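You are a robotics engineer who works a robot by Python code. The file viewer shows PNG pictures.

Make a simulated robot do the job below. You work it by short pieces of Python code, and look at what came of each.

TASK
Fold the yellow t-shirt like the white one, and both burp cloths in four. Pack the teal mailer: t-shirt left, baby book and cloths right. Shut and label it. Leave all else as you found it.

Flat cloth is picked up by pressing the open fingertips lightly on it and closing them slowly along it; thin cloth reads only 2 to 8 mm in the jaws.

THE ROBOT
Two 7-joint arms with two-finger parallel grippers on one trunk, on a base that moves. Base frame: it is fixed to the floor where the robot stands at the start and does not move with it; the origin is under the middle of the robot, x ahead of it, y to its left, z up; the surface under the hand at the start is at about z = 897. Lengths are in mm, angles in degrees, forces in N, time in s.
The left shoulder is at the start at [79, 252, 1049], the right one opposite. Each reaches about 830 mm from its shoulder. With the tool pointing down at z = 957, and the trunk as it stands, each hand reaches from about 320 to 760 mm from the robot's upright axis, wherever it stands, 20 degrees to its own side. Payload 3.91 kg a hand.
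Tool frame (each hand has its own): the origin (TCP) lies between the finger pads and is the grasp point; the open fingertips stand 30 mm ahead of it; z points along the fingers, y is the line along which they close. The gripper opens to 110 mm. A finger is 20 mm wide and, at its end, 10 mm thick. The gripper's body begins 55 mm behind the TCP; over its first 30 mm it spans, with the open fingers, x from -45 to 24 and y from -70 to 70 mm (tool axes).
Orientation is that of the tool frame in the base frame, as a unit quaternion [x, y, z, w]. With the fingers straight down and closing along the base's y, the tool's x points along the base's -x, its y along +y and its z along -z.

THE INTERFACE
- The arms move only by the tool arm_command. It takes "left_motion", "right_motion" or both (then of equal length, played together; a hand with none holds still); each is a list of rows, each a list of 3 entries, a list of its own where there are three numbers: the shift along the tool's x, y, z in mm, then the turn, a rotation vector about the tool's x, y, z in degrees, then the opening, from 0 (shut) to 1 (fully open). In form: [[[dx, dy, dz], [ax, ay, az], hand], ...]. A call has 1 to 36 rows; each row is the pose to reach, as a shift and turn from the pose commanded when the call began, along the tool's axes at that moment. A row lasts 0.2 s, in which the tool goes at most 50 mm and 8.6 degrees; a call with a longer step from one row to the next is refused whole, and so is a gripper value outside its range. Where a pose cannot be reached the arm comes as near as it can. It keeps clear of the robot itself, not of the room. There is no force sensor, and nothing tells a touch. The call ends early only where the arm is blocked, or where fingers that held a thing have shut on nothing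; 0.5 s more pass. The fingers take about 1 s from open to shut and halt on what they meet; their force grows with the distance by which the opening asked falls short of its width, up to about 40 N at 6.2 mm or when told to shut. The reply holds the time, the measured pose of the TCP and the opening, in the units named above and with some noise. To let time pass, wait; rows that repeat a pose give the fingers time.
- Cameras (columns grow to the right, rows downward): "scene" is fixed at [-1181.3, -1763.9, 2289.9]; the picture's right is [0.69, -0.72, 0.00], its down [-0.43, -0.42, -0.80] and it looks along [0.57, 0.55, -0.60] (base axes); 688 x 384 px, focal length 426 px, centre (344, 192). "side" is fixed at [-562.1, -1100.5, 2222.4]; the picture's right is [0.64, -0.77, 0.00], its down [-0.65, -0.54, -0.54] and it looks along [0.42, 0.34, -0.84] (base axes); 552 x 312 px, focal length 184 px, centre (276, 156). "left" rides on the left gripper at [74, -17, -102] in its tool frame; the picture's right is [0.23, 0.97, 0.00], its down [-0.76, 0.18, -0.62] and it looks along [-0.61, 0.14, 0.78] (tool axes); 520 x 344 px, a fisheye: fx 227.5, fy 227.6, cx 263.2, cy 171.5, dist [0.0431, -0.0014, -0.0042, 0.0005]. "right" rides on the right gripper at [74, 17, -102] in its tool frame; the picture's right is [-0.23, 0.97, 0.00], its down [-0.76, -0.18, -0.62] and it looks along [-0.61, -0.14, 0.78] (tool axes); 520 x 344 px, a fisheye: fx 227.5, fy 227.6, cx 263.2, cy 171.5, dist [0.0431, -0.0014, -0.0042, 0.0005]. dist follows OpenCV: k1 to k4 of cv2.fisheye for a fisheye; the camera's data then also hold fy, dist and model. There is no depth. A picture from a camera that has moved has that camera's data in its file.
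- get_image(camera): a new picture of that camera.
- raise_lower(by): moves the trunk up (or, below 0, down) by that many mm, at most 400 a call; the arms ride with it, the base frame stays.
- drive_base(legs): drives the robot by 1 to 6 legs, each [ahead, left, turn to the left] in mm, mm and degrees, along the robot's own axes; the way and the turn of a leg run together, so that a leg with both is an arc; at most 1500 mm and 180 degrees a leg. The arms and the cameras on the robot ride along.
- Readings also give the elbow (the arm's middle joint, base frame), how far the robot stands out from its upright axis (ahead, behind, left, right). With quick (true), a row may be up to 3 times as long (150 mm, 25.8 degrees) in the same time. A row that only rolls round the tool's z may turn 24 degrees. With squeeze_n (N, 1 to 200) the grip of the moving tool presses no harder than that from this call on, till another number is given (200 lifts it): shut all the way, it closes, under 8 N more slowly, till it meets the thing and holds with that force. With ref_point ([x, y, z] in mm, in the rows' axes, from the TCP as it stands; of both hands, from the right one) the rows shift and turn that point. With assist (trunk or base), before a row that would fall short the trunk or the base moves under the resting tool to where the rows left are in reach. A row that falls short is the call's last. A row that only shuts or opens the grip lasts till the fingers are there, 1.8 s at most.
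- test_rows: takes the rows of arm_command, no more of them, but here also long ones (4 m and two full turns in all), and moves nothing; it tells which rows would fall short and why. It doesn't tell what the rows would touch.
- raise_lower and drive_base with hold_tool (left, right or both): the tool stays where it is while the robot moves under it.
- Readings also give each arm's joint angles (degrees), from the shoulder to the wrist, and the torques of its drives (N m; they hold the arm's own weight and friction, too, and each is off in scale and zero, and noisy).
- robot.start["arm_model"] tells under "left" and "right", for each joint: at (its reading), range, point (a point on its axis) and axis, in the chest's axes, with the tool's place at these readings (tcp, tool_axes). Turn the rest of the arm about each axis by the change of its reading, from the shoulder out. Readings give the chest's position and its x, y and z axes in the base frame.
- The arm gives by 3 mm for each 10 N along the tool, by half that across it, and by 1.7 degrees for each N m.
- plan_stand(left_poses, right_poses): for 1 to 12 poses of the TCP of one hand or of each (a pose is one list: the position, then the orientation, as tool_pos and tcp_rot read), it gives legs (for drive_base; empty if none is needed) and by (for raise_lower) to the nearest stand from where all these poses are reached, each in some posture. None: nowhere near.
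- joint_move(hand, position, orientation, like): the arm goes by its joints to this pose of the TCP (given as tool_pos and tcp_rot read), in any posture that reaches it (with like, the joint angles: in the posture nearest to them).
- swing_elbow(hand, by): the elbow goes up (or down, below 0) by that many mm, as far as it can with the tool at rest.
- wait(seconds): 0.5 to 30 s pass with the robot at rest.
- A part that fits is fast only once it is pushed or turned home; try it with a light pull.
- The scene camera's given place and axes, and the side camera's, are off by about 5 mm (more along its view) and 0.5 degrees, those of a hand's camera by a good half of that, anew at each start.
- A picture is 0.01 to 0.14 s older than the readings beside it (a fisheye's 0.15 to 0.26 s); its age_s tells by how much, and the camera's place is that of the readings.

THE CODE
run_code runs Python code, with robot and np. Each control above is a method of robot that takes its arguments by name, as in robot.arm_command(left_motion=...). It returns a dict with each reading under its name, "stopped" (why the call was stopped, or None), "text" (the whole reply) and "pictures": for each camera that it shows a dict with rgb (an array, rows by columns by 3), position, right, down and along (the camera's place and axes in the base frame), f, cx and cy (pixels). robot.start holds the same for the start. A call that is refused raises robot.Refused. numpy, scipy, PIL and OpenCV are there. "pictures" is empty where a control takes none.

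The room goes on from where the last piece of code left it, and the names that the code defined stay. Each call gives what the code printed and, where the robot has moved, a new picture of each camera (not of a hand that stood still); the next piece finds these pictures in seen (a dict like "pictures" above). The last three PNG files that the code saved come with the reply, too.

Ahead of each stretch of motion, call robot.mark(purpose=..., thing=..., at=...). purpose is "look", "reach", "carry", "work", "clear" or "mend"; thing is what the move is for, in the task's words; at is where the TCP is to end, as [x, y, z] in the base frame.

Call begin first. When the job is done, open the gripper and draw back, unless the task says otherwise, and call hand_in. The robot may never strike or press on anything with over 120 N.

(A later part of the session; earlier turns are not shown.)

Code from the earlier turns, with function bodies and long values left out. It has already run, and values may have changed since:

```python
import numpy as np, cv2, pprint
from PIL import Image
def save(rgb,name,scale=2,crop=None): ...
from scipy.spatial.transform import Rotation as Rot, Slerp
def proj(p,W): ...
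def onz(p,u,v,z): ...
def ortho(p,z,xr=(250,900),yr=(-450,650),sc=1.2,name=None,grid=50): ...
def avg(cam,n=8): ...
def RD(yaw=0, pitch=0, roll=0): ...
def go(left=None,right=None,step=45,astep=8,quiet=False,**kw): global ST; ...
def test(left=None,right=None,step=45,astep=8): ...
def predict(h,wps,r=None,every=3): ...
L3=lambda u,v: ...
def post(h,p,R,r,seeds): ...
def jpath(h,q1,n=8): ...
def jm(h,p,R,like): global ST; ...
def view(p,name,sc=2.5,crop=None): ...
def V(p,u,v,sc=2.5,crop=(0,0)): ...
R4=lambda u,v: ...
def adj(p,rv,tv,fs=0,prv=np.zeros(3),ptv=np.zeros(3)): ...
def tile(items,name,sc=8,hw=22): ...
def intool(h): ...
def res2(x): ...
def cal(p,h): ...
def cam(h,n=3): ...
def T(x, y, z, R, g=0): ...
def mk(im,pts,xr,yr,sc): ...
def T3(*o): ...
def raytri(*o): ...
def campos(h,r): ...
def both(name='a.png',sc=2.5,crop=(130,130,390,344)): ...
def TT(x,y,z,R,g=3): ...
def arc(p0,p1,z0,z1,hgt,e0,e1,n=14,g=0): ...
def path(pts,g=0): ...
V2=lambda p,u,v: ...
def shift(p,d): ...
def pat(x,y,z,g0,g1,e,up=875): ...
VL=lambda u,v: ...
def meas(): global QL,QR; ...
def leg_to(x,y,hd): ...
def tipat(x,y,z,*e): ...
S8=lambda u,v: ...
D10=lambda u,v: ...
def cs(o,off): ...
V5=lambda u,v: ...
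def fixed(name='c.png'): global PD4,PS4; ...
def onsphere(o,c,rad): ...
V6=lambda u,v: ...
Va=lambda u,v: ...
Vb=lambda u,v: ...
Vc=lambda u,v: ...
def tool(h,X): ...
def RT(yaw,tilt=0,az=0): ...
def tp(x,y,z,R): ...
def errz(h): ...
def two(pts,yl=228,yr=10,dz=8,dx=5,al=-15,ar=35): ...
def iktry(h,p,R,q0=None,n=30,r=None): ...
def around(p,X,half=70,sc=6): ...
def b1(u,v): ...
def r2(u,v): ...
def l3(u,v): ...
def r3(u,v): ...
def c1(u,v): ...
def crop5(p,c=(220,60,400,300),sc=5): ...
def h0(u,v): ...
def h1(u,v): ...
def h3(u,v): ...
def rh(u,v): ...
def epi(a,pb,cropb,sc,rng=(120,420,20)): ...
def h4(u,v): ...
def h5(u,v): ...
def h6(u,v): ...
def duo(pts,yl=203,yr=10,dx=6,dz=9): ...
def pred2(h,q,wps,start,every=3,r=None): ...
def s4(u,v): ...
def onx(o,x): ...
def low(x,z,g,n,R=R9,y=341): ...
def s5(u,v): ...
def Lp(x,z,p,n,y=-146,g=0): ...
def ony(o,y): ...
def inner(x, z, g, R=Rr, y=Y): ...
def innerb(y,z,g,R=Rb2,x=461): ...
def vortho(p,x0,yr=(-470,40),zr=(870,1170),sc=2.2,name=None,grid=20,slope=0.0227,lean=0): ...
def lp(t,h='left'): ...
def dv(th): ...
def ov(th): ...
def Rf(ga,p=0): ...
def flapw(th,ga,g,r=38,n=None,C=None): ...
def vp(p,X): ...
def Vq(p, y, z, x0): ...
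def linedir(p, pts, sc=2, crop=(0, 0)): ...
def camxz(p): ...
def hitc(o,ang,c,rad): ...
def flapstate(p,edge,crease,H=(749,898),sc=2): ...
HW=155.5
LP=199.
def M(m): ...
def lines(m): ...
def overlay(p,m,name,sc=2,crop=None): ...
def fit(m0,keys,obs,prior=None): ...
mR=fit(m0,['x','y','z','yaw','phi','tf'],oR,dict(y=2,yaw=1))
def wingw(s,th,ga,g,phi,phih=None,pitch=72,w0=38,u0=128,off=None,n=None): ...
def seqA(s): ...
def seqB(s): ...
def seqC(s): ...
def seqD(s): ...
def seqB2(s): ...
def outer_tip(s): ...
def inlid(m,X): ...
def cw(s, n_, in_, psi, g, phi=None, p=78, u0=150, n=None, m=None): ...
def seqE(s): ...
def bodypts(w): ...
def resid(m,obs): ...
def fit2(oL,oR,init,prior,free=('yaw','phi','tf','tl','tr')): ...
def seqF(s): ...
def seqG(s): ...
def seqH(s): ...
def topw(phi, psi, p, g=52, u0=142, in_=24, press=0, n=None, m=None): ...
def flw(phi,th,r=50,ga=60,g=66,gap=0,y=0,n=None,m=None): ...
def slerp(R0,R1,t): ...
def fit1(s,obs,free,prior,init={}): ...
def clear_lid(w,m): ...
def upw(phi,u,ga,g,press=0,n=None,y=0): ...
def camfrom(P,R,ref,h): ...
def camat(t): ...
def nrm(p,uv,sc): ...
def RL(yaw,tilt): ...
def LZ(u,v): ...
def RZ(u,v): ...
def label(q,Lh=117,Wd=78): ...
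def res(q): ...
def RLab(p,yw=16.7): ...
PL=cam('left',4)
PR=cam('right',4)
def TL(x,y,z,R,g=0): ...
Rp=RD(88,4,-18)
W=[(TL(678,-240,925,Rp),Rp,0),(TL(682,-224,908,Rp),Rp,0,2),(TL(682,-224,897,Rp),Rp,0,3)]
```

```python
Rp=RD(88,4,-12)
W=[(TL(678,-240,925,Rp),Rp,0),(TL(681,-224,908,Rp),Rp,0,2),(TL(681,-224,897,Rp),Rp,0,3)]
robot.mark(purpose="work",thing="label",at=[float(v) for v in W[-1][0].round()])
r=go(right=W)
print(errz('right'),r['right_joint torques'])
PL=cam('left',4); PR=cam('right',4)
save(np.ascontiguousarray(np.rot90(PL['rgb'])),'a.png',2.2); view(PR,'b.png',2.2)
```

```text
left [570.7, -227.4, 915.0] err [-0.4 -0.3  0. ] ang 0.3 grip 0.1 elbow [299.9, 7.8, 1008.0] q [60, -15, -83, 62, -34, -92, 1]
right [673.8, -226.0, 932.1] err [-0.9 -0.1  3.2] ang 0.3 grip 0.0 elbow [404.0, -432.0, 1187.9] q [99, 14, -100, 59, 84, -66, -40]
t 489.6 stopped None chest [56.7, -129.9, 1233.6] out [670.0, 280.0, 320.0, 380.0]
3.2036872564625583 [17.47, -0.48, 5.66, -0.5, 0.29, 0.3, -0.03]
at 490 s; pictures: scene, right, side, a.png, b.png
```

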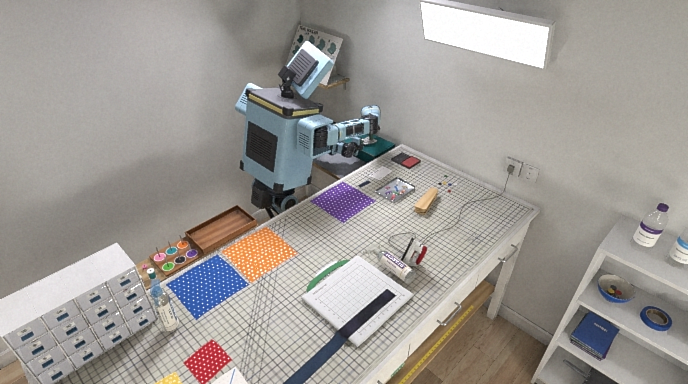

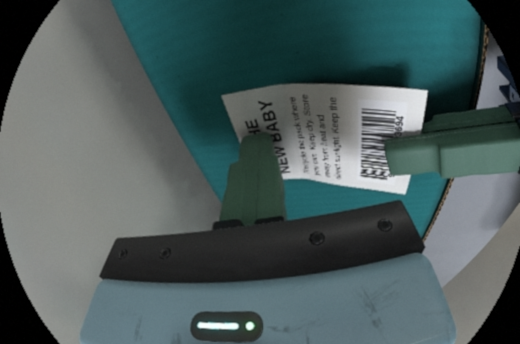

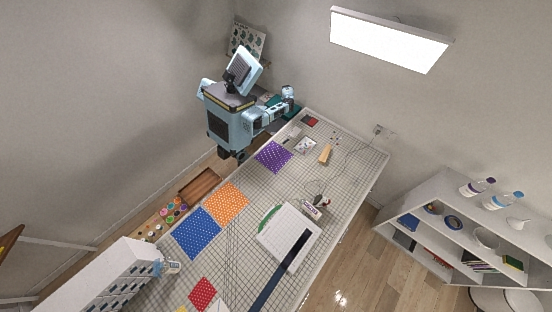

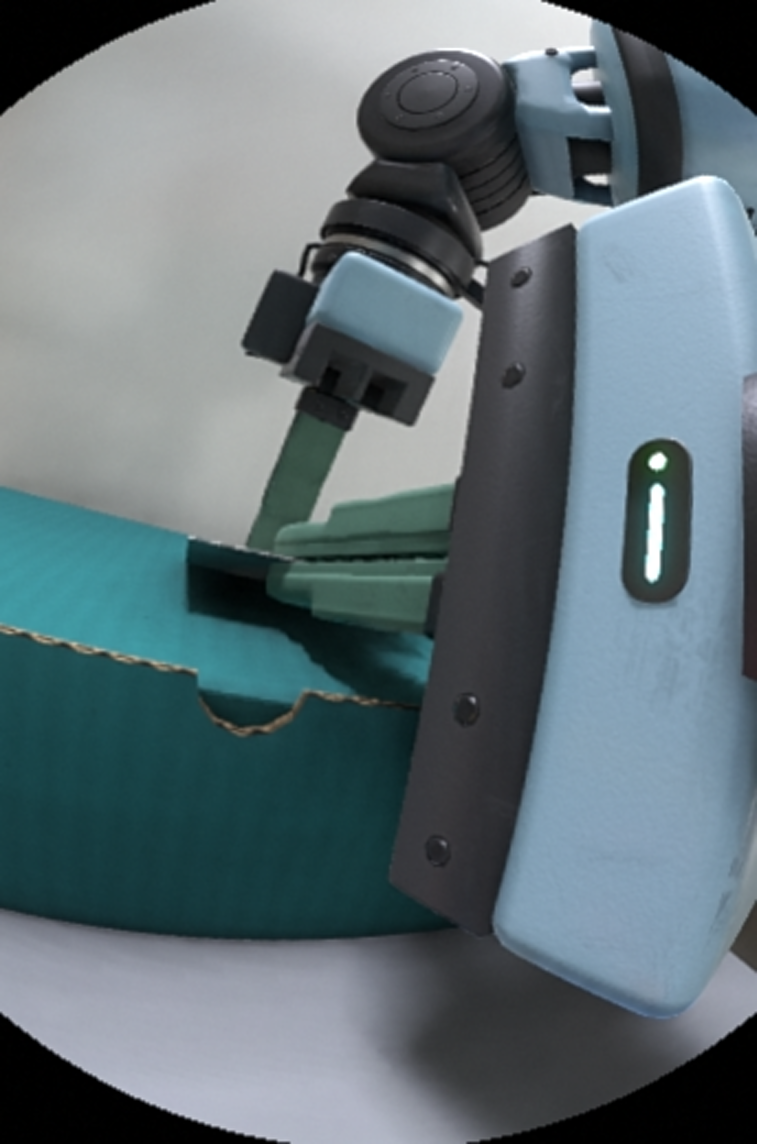

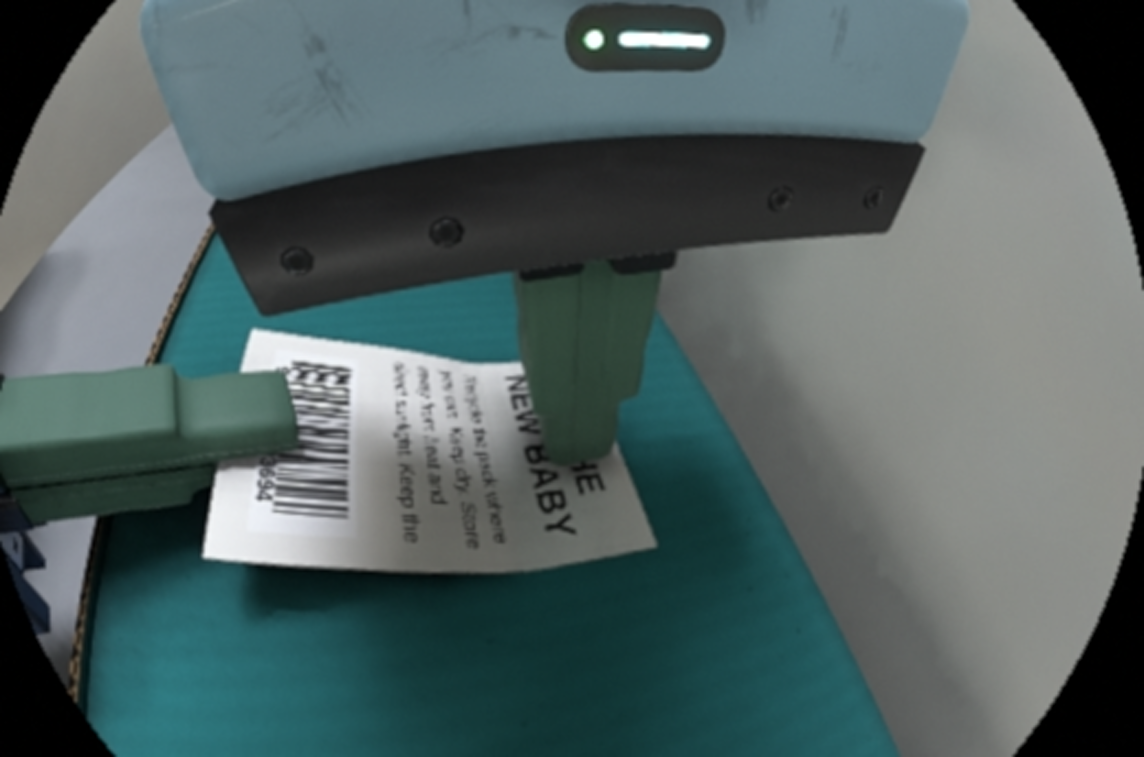

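```python
Rl=RLab(14)
W=[(*tp(599,-218.5,909.5,Rl),9,2),(*tp(580,-220,912,Rl),9,2),(*tp(555,-220,918,Rl),9,2)]
robot.mark(purpose="clear",thing="label",at=[float(v) for v in W[-1][0].round()])
r=go(left=W)
PL=cam('left',4); PR=cam('right',4)
save(np.ascontiguousarray(np.rot90(PL['rgb'])),'a.png',2.2); view(PR,'b.png',2.2)
```

```text
left [526.4, -228.2, 925.0] err [-0.7  0.4  0. ] ang 0.2 grip 8.5 elbow [290.9, 20.0, 993.9] q [57, -13, -84, 72, -36, -99, -1]
right [673.8, -225.9, 931.9] err [-0.9 -0.   3. ] ang 0.3 grip 0.0 elbow [405.0, -432.0, 1187.8] q [99, 14, -100, 59, 84, -66, -40]
t 491.8 stopped None chest [56.8, -129.9, 1233.4] out [670.0, 280.0, 320.0, 380.0]
at 492 s; pictures: scene, left, side, a.png, b.png
```

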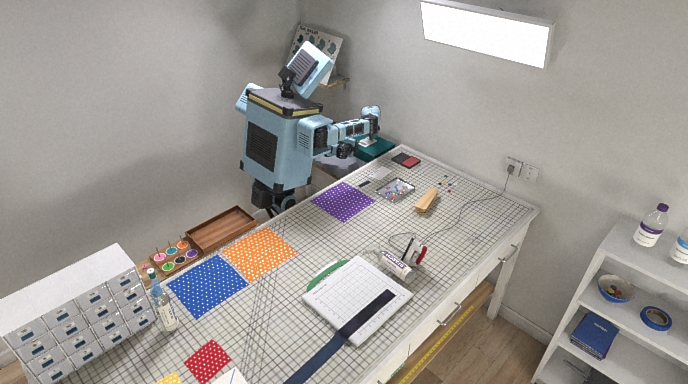

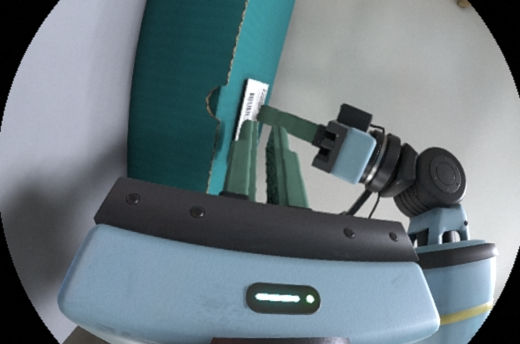

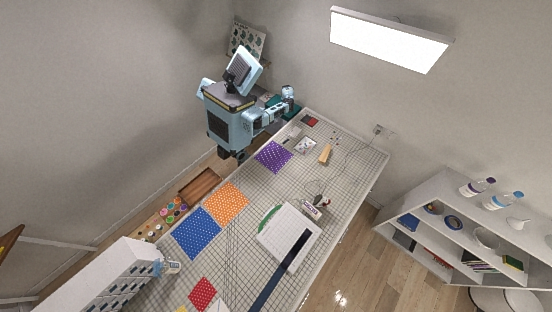

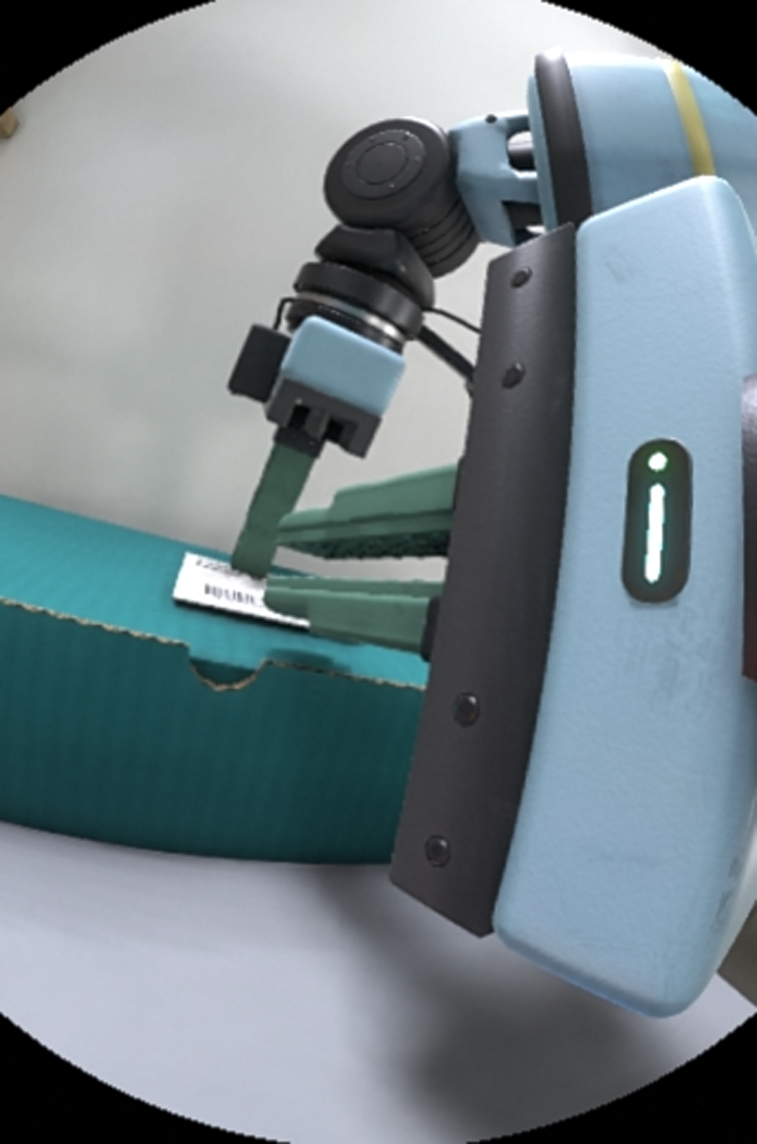

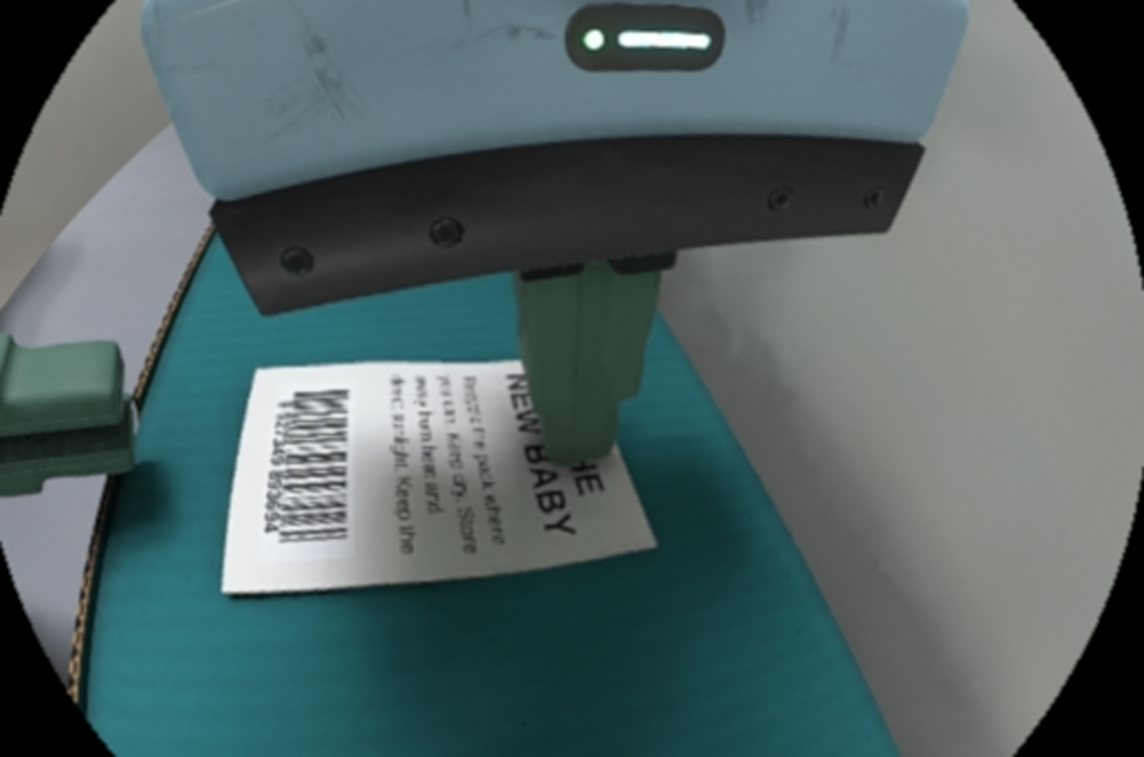

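```python
def dab(x,y,R,z=897.2,up=908): return [(TL(x,y,up,R),R,0,1),(TL(x,y,z,R),R,0,2),(TL(x,y,z,R),R,0,2)]
Ra=RD(88,3,-9); Rb=RD(88,3,-6)
Wr=[(TL(681,-224,908,Rp),Rp,0,1)]+dab(641,-224,Ra)+[(TL(641,-224,908,Ra),Ra,0,1)]+dab(601,-224,Rb)
Wl=[(*tp(530,-195,926,Rl),20,1),(*tp(505,-150,932,RLab(14,12)),40,3)]
test(left=Wl,right=Wr)
```

```text
12 rows: every row is in reach
at 492 s; pictures: scene, side
```

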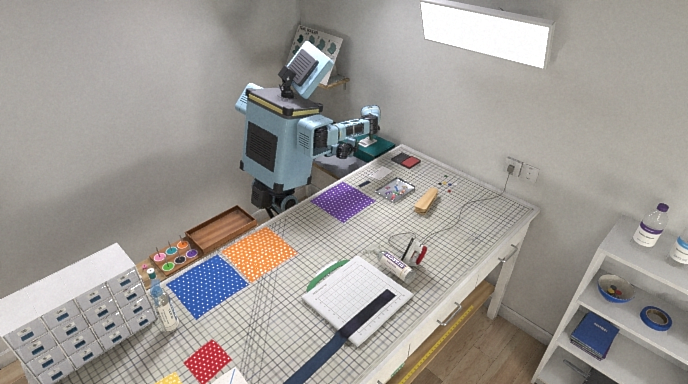

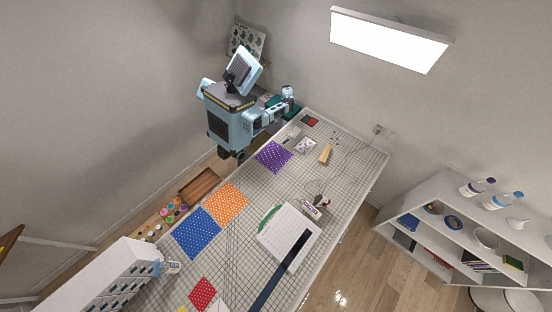

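```python
def dab(x,y,R,z=897.2,up=909): return [(TL(x,y,up,R),R,0,2),(TL(x,y,z,R),R,0,2),(TL(x,y,z,R),R,0,2)]
Wr=[(TL(681,-224,909,Rp),Rp,0,1)]+dab(641,-224,Ra)+[(TL(641,-224,909,Ra),Ra,0,1)]+dab(601,-224,Rb)
robot.mark(purpose="work",thing="label",at=[float(v) for v in Wr[-1][0].round()])
r=go(left=Wl,right=Wr)
PL=cam('left',4); PR=cam('right',4)
save(np.ascontiguousarray(np.rot90(PL['rgb'])),'a.png',2.2); view(PR,'b.png',2.2)
a=ortho(PR,899,(500,780),(-380,-60),2.6,'c.png',20)
```

```text
left [475.7, -156.2, 939.3] err [-0.8  0.   0.2] ang 0.1 grip 40.5 elbow [262.9, 108.9, 950.1] q [48, 3, -81, 100, -44, -102, -12]
right [597.3, -225.5, 929.8] err [-0.5 -0.   1.3] ang 0.1 grip 0.0 elbow [397.1, -474.0, 1194.9] q [100, 21, -102, 79, 84, -70, -28]
t 494.6 stopped None chest [57.7, -129.6, 1232.3] out [600.0, 280.0, 310.0, 420.0]
at 495 s; pictures: scene, right, left, side, a.png, b.png, c.png
```

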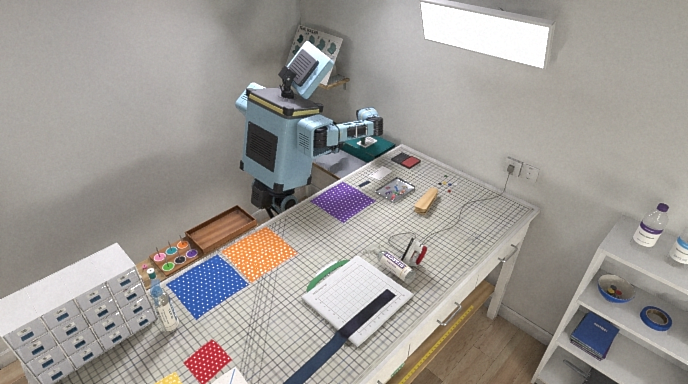

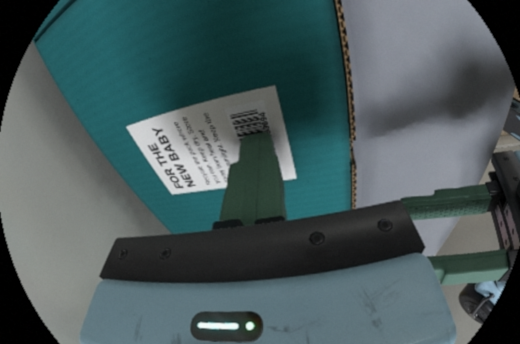

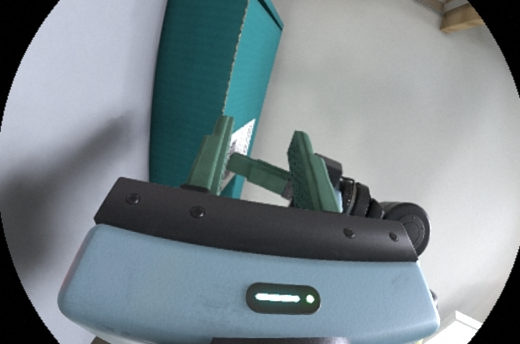

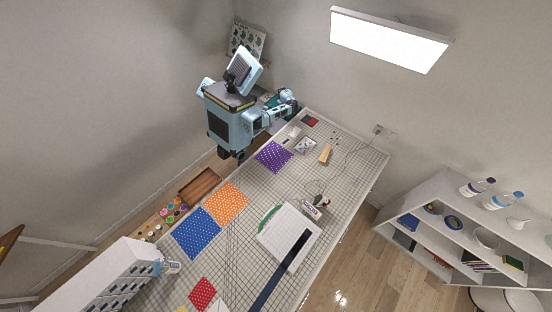

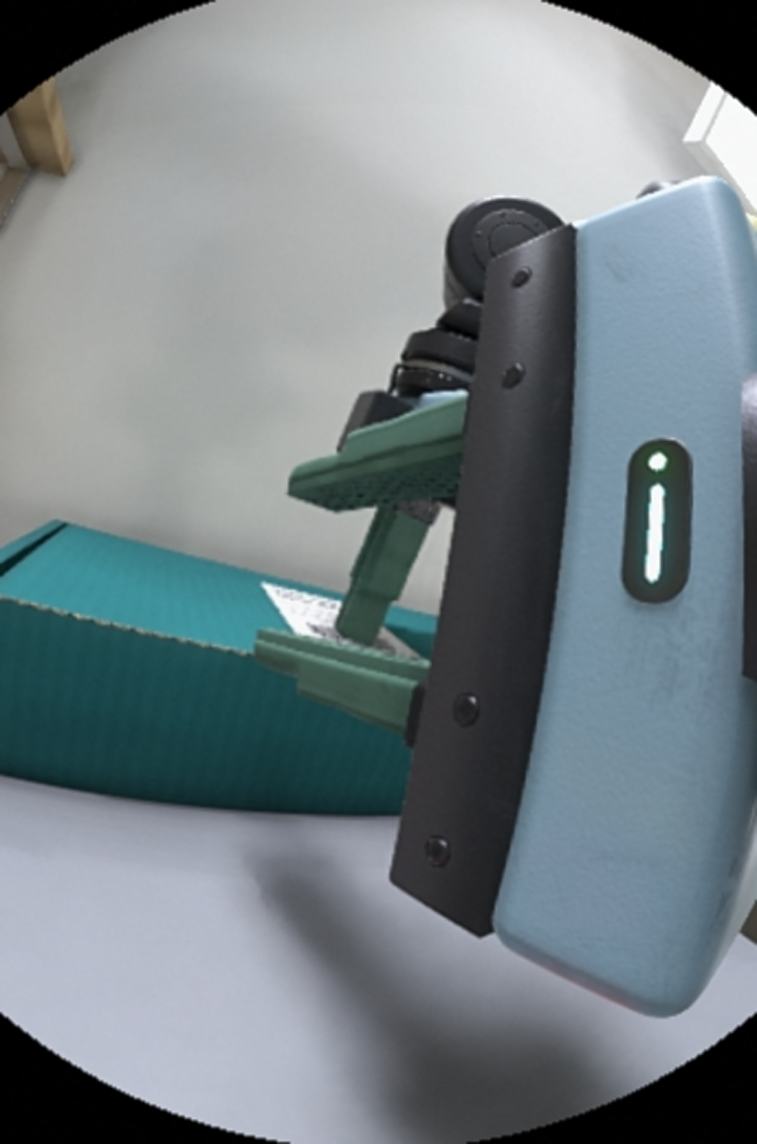

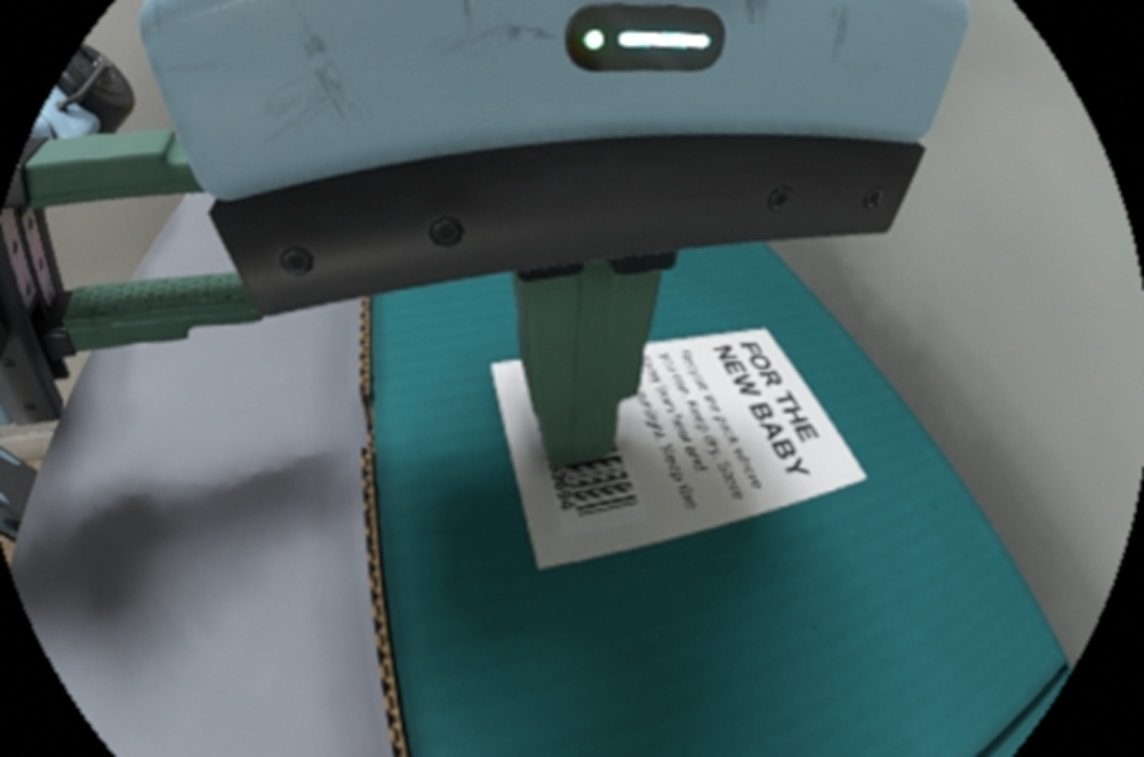

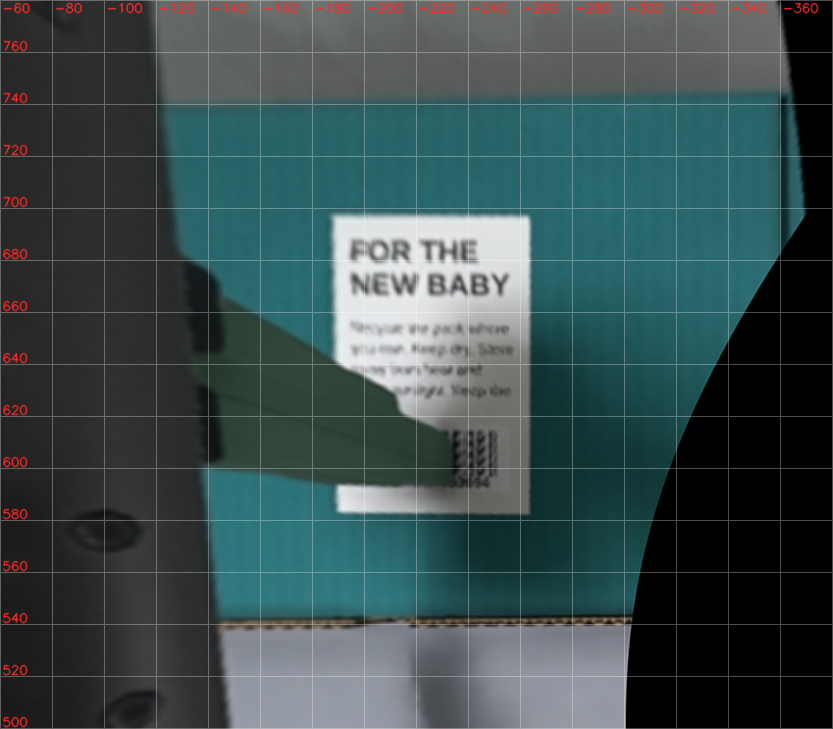

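```python
Wr=[(TL(601,-224,907,Rb),Rb,0,1)]
pts=[(597,-246,Rb,895.7),(597,-205,Rb,895.7),(681,-205,Rp,897.2),(681,-246,Rp,897.2)]
for i,(x,y,R,z) in enumerate(pts):
    Wr+=dab(x,y,R,z,908)
    if i<3: Wr+=[(TL(x,y,908,R),R,0,1)]
robot.mark(purpose="work",thing="label",at=[float(v) for v in Wr[-1][0].round()])
r=go(right=Wr)
PL=cam('left',4); PR=cam('right',4)
save(np.ascontiguousarray(np.rot90(PL['rgb'][:200,130:330])),'a.png',4); view(PR,'b.png',2.2)
a=ortho(PR,899,(500,780),(-380,-60),2.6,'c.png',20)
```

```text
left [475.2, -156.3, 939.5] err [-1.3 -0.1  0.4] ang 0.1 grip 40.5 elbow [262.9, 108.9, 950.1] q [48, 3, -81, 100, -44, -102, -12]
right [673.7, -248.7, 932.1] err [-1.  -0.8  3. ] ang 0.2 grip 0.0 elbow [401.0, -451.9, 1186.0] q [98, 17, -99, 62, 83, -66, -41]
t 500.3 stopped None chest [57.2, -129.6, 1232.8] out [670.0, 280.0, 310.0, 400.0]
at 500 s; pictures: scene, right, side, a.png, b.png, c.png
```

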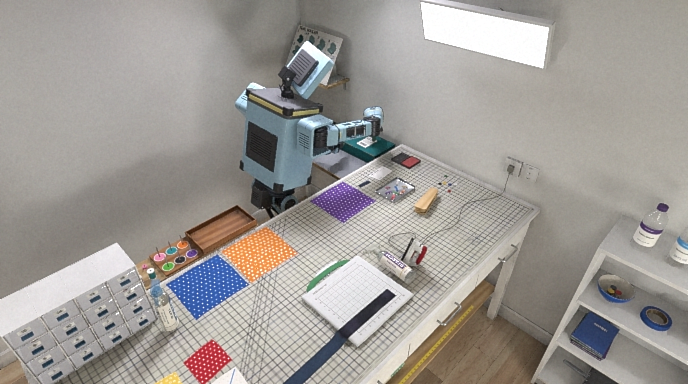

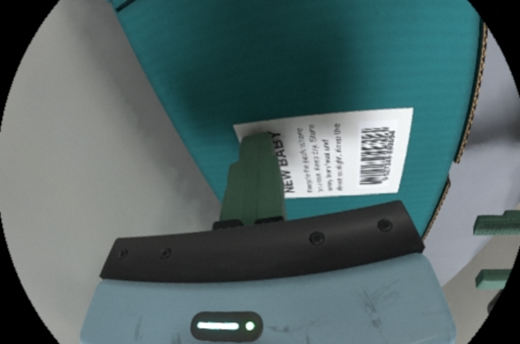

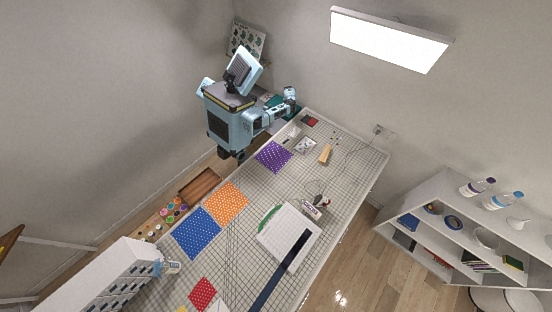

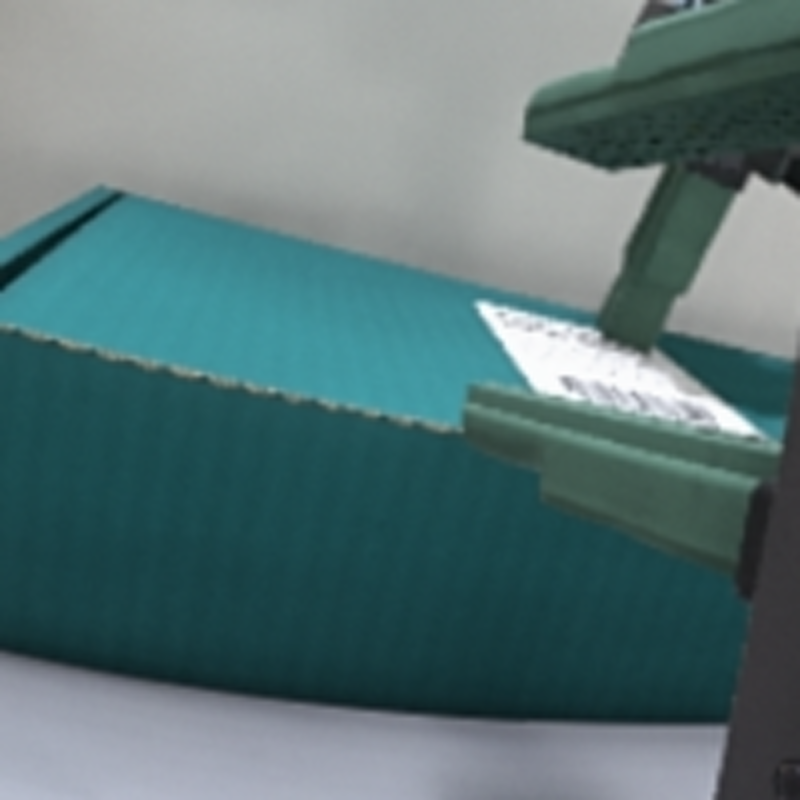

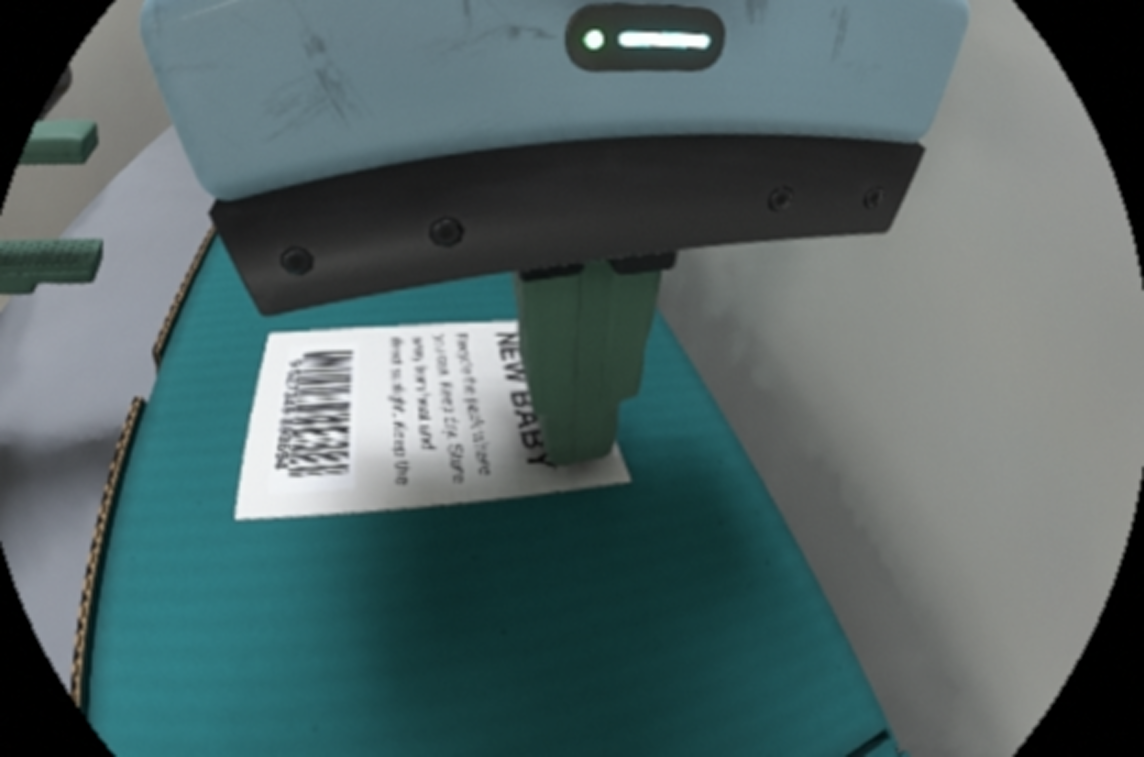

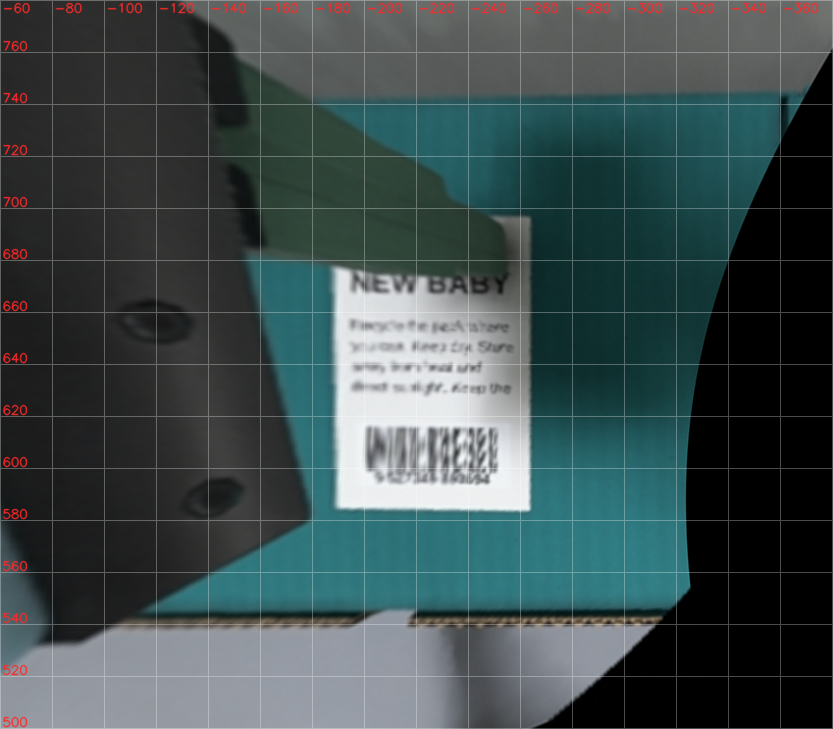

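```python
Rr=RD(88,12,-16)
Wr=[(TL(680,-247,915,Rp),Rp,0,1),(TL(645,-270,975,Rp),Rp,50,2),(TL(540,-300,1020,Rr),Rr,110,4)]
Wl=[(*tp(500,-125,950,RLab(17,14)),55,1),(*tp(495,-40,985,RL(22,62)),85,2),(*tp(490,70,1010,RL(30,50)),110,4)]
predict('left',Wl,every=2); predict('right',Wr,every=2); test(left=Wl,right=Wr)
```

```text
0 [ 472. -132.  959.] err 0.0 0.0 [48, 5, -79, 107, -42, -106, -17] elbow [265. 123. 952.] wrist [ 296. -178. 1012.]
2 [471. -77. 986.] err 0.0 0.0 [47, 9, -70, 118, -35, -112, -20] elbow [264. 149. 952.] wrist [ 308. -135. 1063.]
4 [ 470.  -23. 1007.] err 0.0 0.0 [40, 9, -55, 126, -35, -114, -31] elbow [233. 153. 934.] wrist [ 321.  -89. 1104.]
6 [ 470.   31. 1022.] err 0.0 0.0 [33, 6, -39, 131, -36, -114, -45] elbow [204. 136. 919.] wrist [ 336.  -39. 1136.]
7 [ 470.   59. 1029.] err 0.0 0.0 [31, 2, -31, 133, -36, -114, -53] elbow [195. 117. 915.] wrist [ 344.  -14. 1151.]
0 [ 674. -249.  947.] err 0.0 0.0 [100, 18, -99, 63, 84, -67, -41] elbow [ 401. -454. 1194.] wrist [ 634. -261. 1132.]
2 [ 639. -272. 1007.] err 0.0 0.0 [106, 27, -98, 79, 85, -73, -35] elbow [ 387. -505. 1229.] wrist [ 599. -284. 1192.]
4 [ 585. -289. 1030.] err 0.0 0.0 [108, 38, -97, 98, 83, -71, -28] elbow [ 358. -562. 1239.] wrist [ 539. -314. 1212.]
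6 [ 532. -306. 1053.] err 0.0 0.0 [110, 48, -95, 113, 82, -70, -23] elbow [ 321. -608. 1245.] wrist [ 479. -344. 1231.]
8 rows: every row is in reach
at 500 s; pictures: scene, side
```

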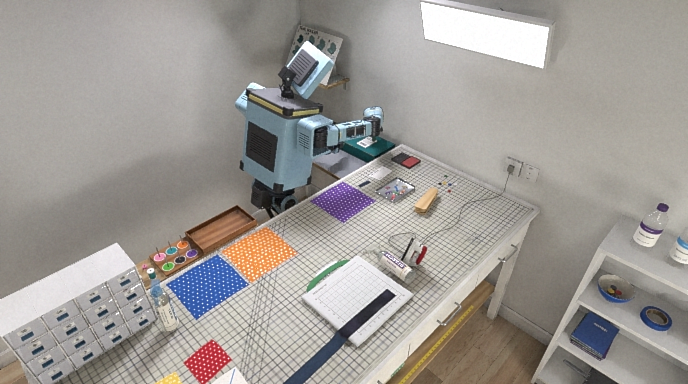

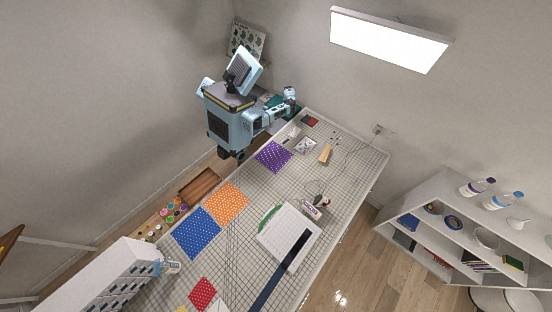

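```python
Wl=[(*tp(504,-125,945,RLab(15,12)),55,1),(*tp(510,-40,965,RL(12,73)),85,2),(*tp(520,120,980,RL(14,70)),110,4)]
predict('left',Wl,every=2); test(left=Wl,right=Wr)
robot.mark(purpose="clear",thing="teal mailer",at=[float(v) for v in Wr[-1][0].round()])
r=go(left=Wl,right=Wr)
PL=cam('left',4); PR=cam('right',4)
save(np.ascontiguousarray(np.rot90(PL['rgb'])),'a.png',2.2); view(PR,'b.png',2.2)
fixed('c.png')
```

```text
0 [ 476. -131.  953.] err 0.0 0.0 [48, 7, -80, 107, -43, -103, -14] elbow [265. 132. 952.] wrist [ 296. -171. 1001.]
2 [482. -46. 974.] err 0.0 0.0 [48, 21, -74, 122, -36, -101, -15] elbow [257. 214. 961.] wrist [ 304.  -84. 1029.]
4 [487.  34. 982.] err 0.0 0.0 [46, 34, -69, 130, -30, -97, -13] elbow [237. 287. 985.] wrist [ 312.   -7. 1042.]
6 [493. 113. 990.] err 0.0 0.0 [45, 49, -62, 135, -21, -90, -9] elbow [ 207.  356. 1028.] wrist [ 319.   70. 1055.]
7 rows: every row is in reach
left [493.2, 114.1, 990.4] err [0.6 0.9 0.1] ang 0.5 grip 109.8 elbow [200.9, 354.9, 1023.0] q [43, 49, -60, 135, -22, -89, -11]
right [531.3, -306.2, 1052.7] err [-0.4 -0.2 -0. ] ang 0.3 grip 109.8 elbow [320.0, -610.0, 1251.0] q [111, 48, -97, 114, 82, -69, -22]
t 502.3 stopped None chest [58.4, -130.0, 1233.0] out [550.0, 280.0, 560.0, 550.0]
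at 502 s; pictures: scene, right, left, side, a.png, b.png, c.png
```

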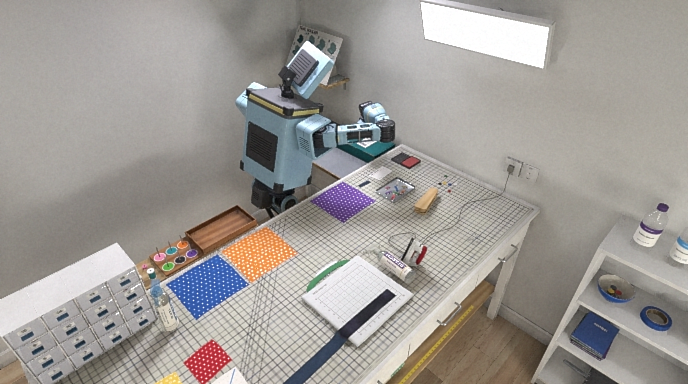

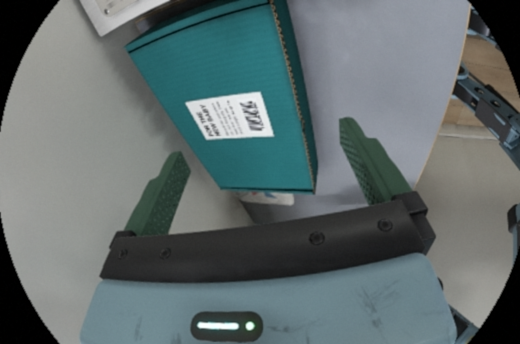

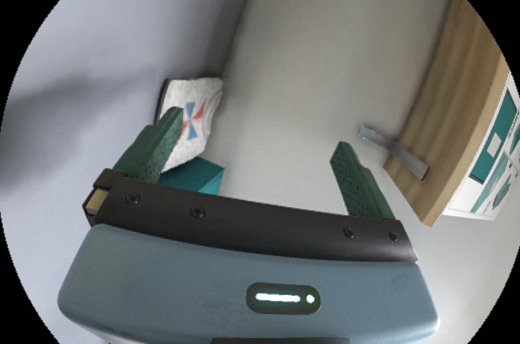

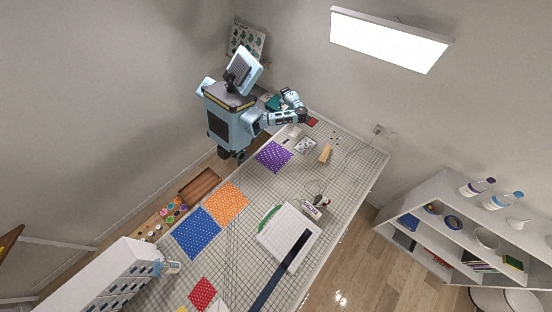

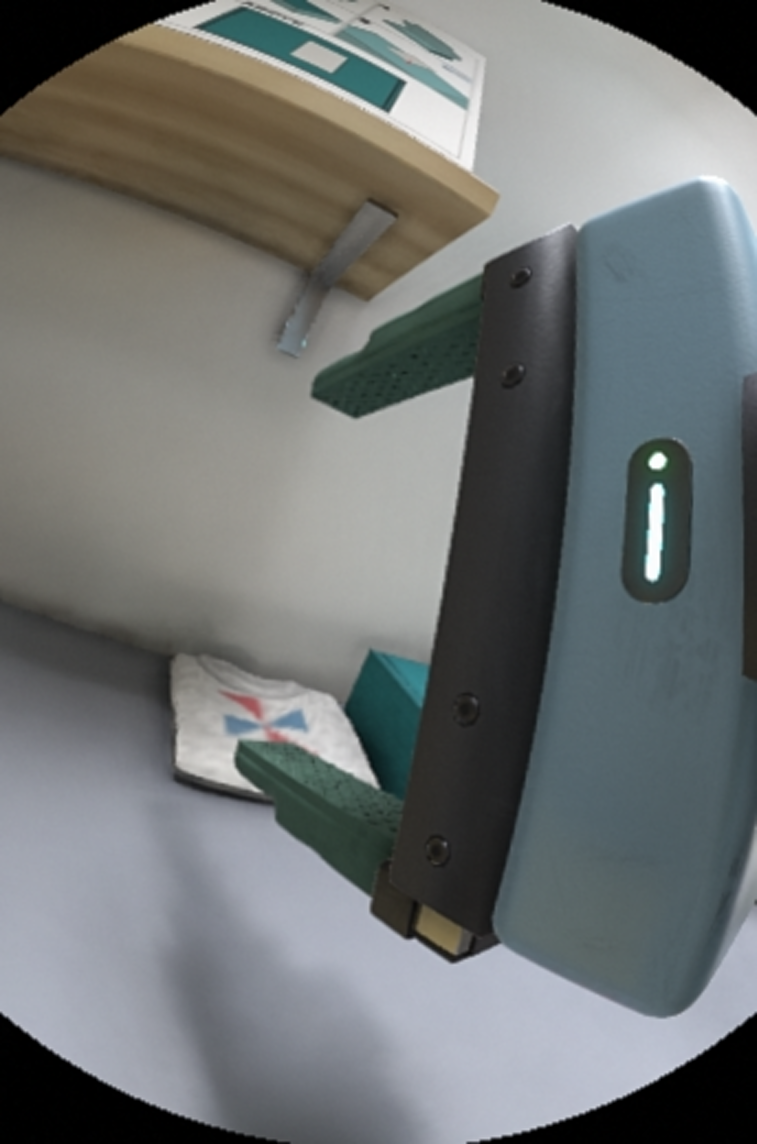

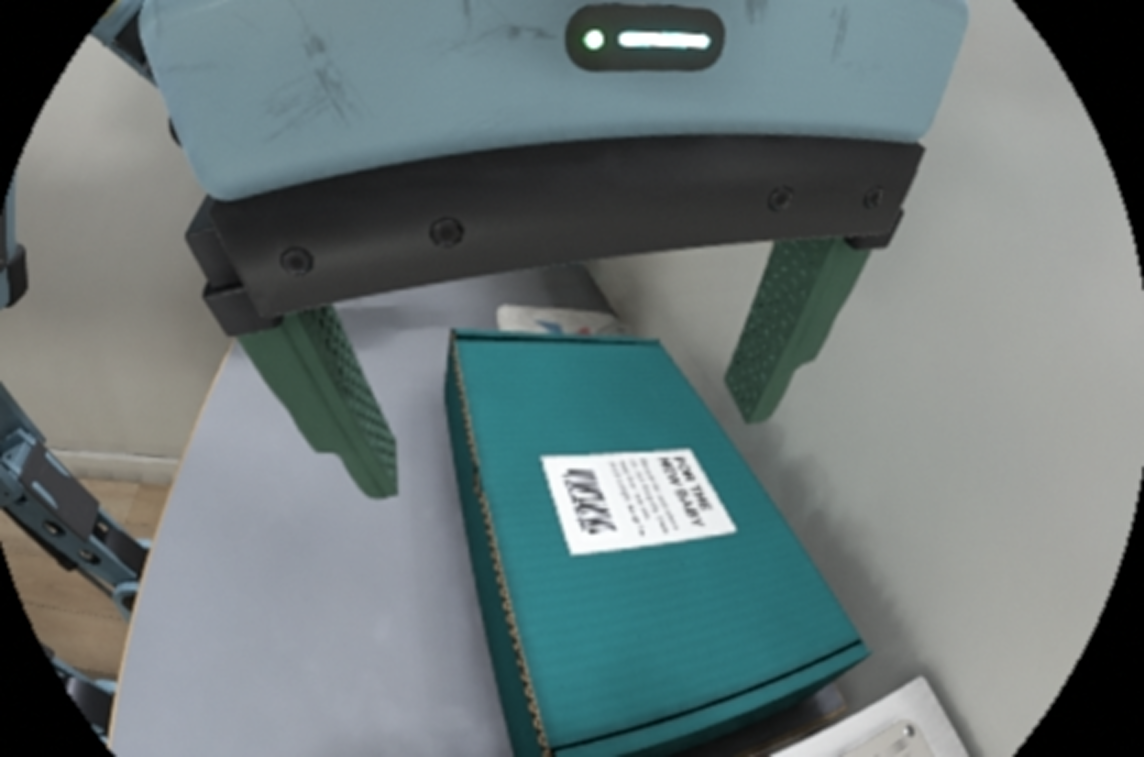

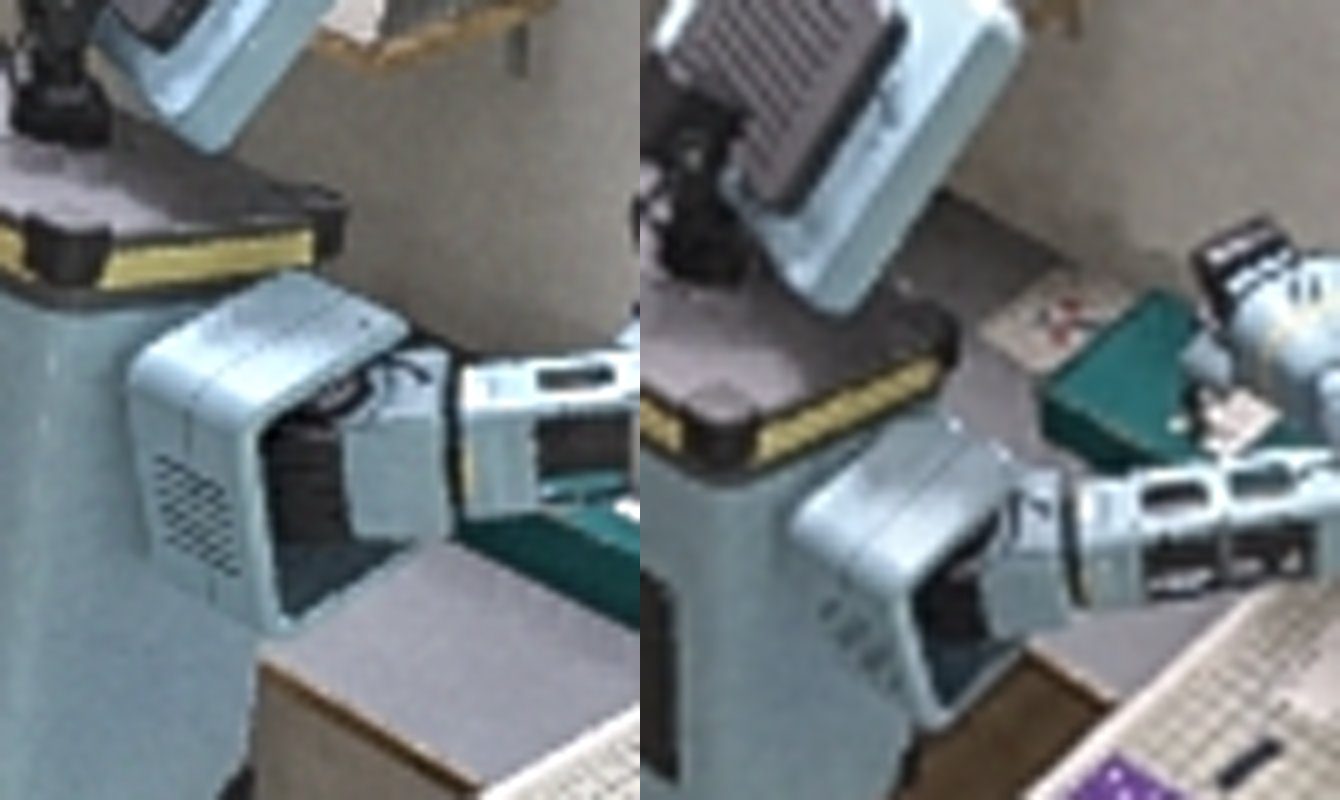

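```python
S0=robot.start['pictures']
PS=avg('scene',6); PD=avg('side',6)
def cr(p,b,s): return cv2.resize(p['rgb'][b[1]:b[3],b[0]:b[2]],None,fx=s,fy=s,interpolation=cv2.INTER_CUBIC)
top=np.hstack([cr(S0['side'],(220,15,330,135),6),cr(PD,(220,15,330,135),6)])
d=np.abs(cv2.GaussianBlur(S0['scene']['rgb'],(0,0),1).astype(float)-cv2.GaussianBlur(PS['rgb'],(0,0),1).astype(float)).max(-1)
dd=np.repeat(np.clip(d*4,0,255).astype(np.uint8)[...,None],3,-1)
bot=cv2.resize(np.hstack([PS['rgb'],dd]),(top.shape[1],int(384*top.shape[1]/1376)))
Image.fromarray(np.vstack([top,bot])).save('a.png')
a=ortho(PR,899,(500,800),(-400,0),2,None,20); b=ortho(PL,835,(500,800),(-100,200),2,None,20)
Image.fromarray(np.hstack([b,a])).save('b.png')
PL8=cam('left',8)
save(np.ascontiguousarray(np.rot90(PL8['rgb'][70:235,435:520])),'c.png',7)
```

```text
at 502 s; pictures: a.png, b.png, c.png
```

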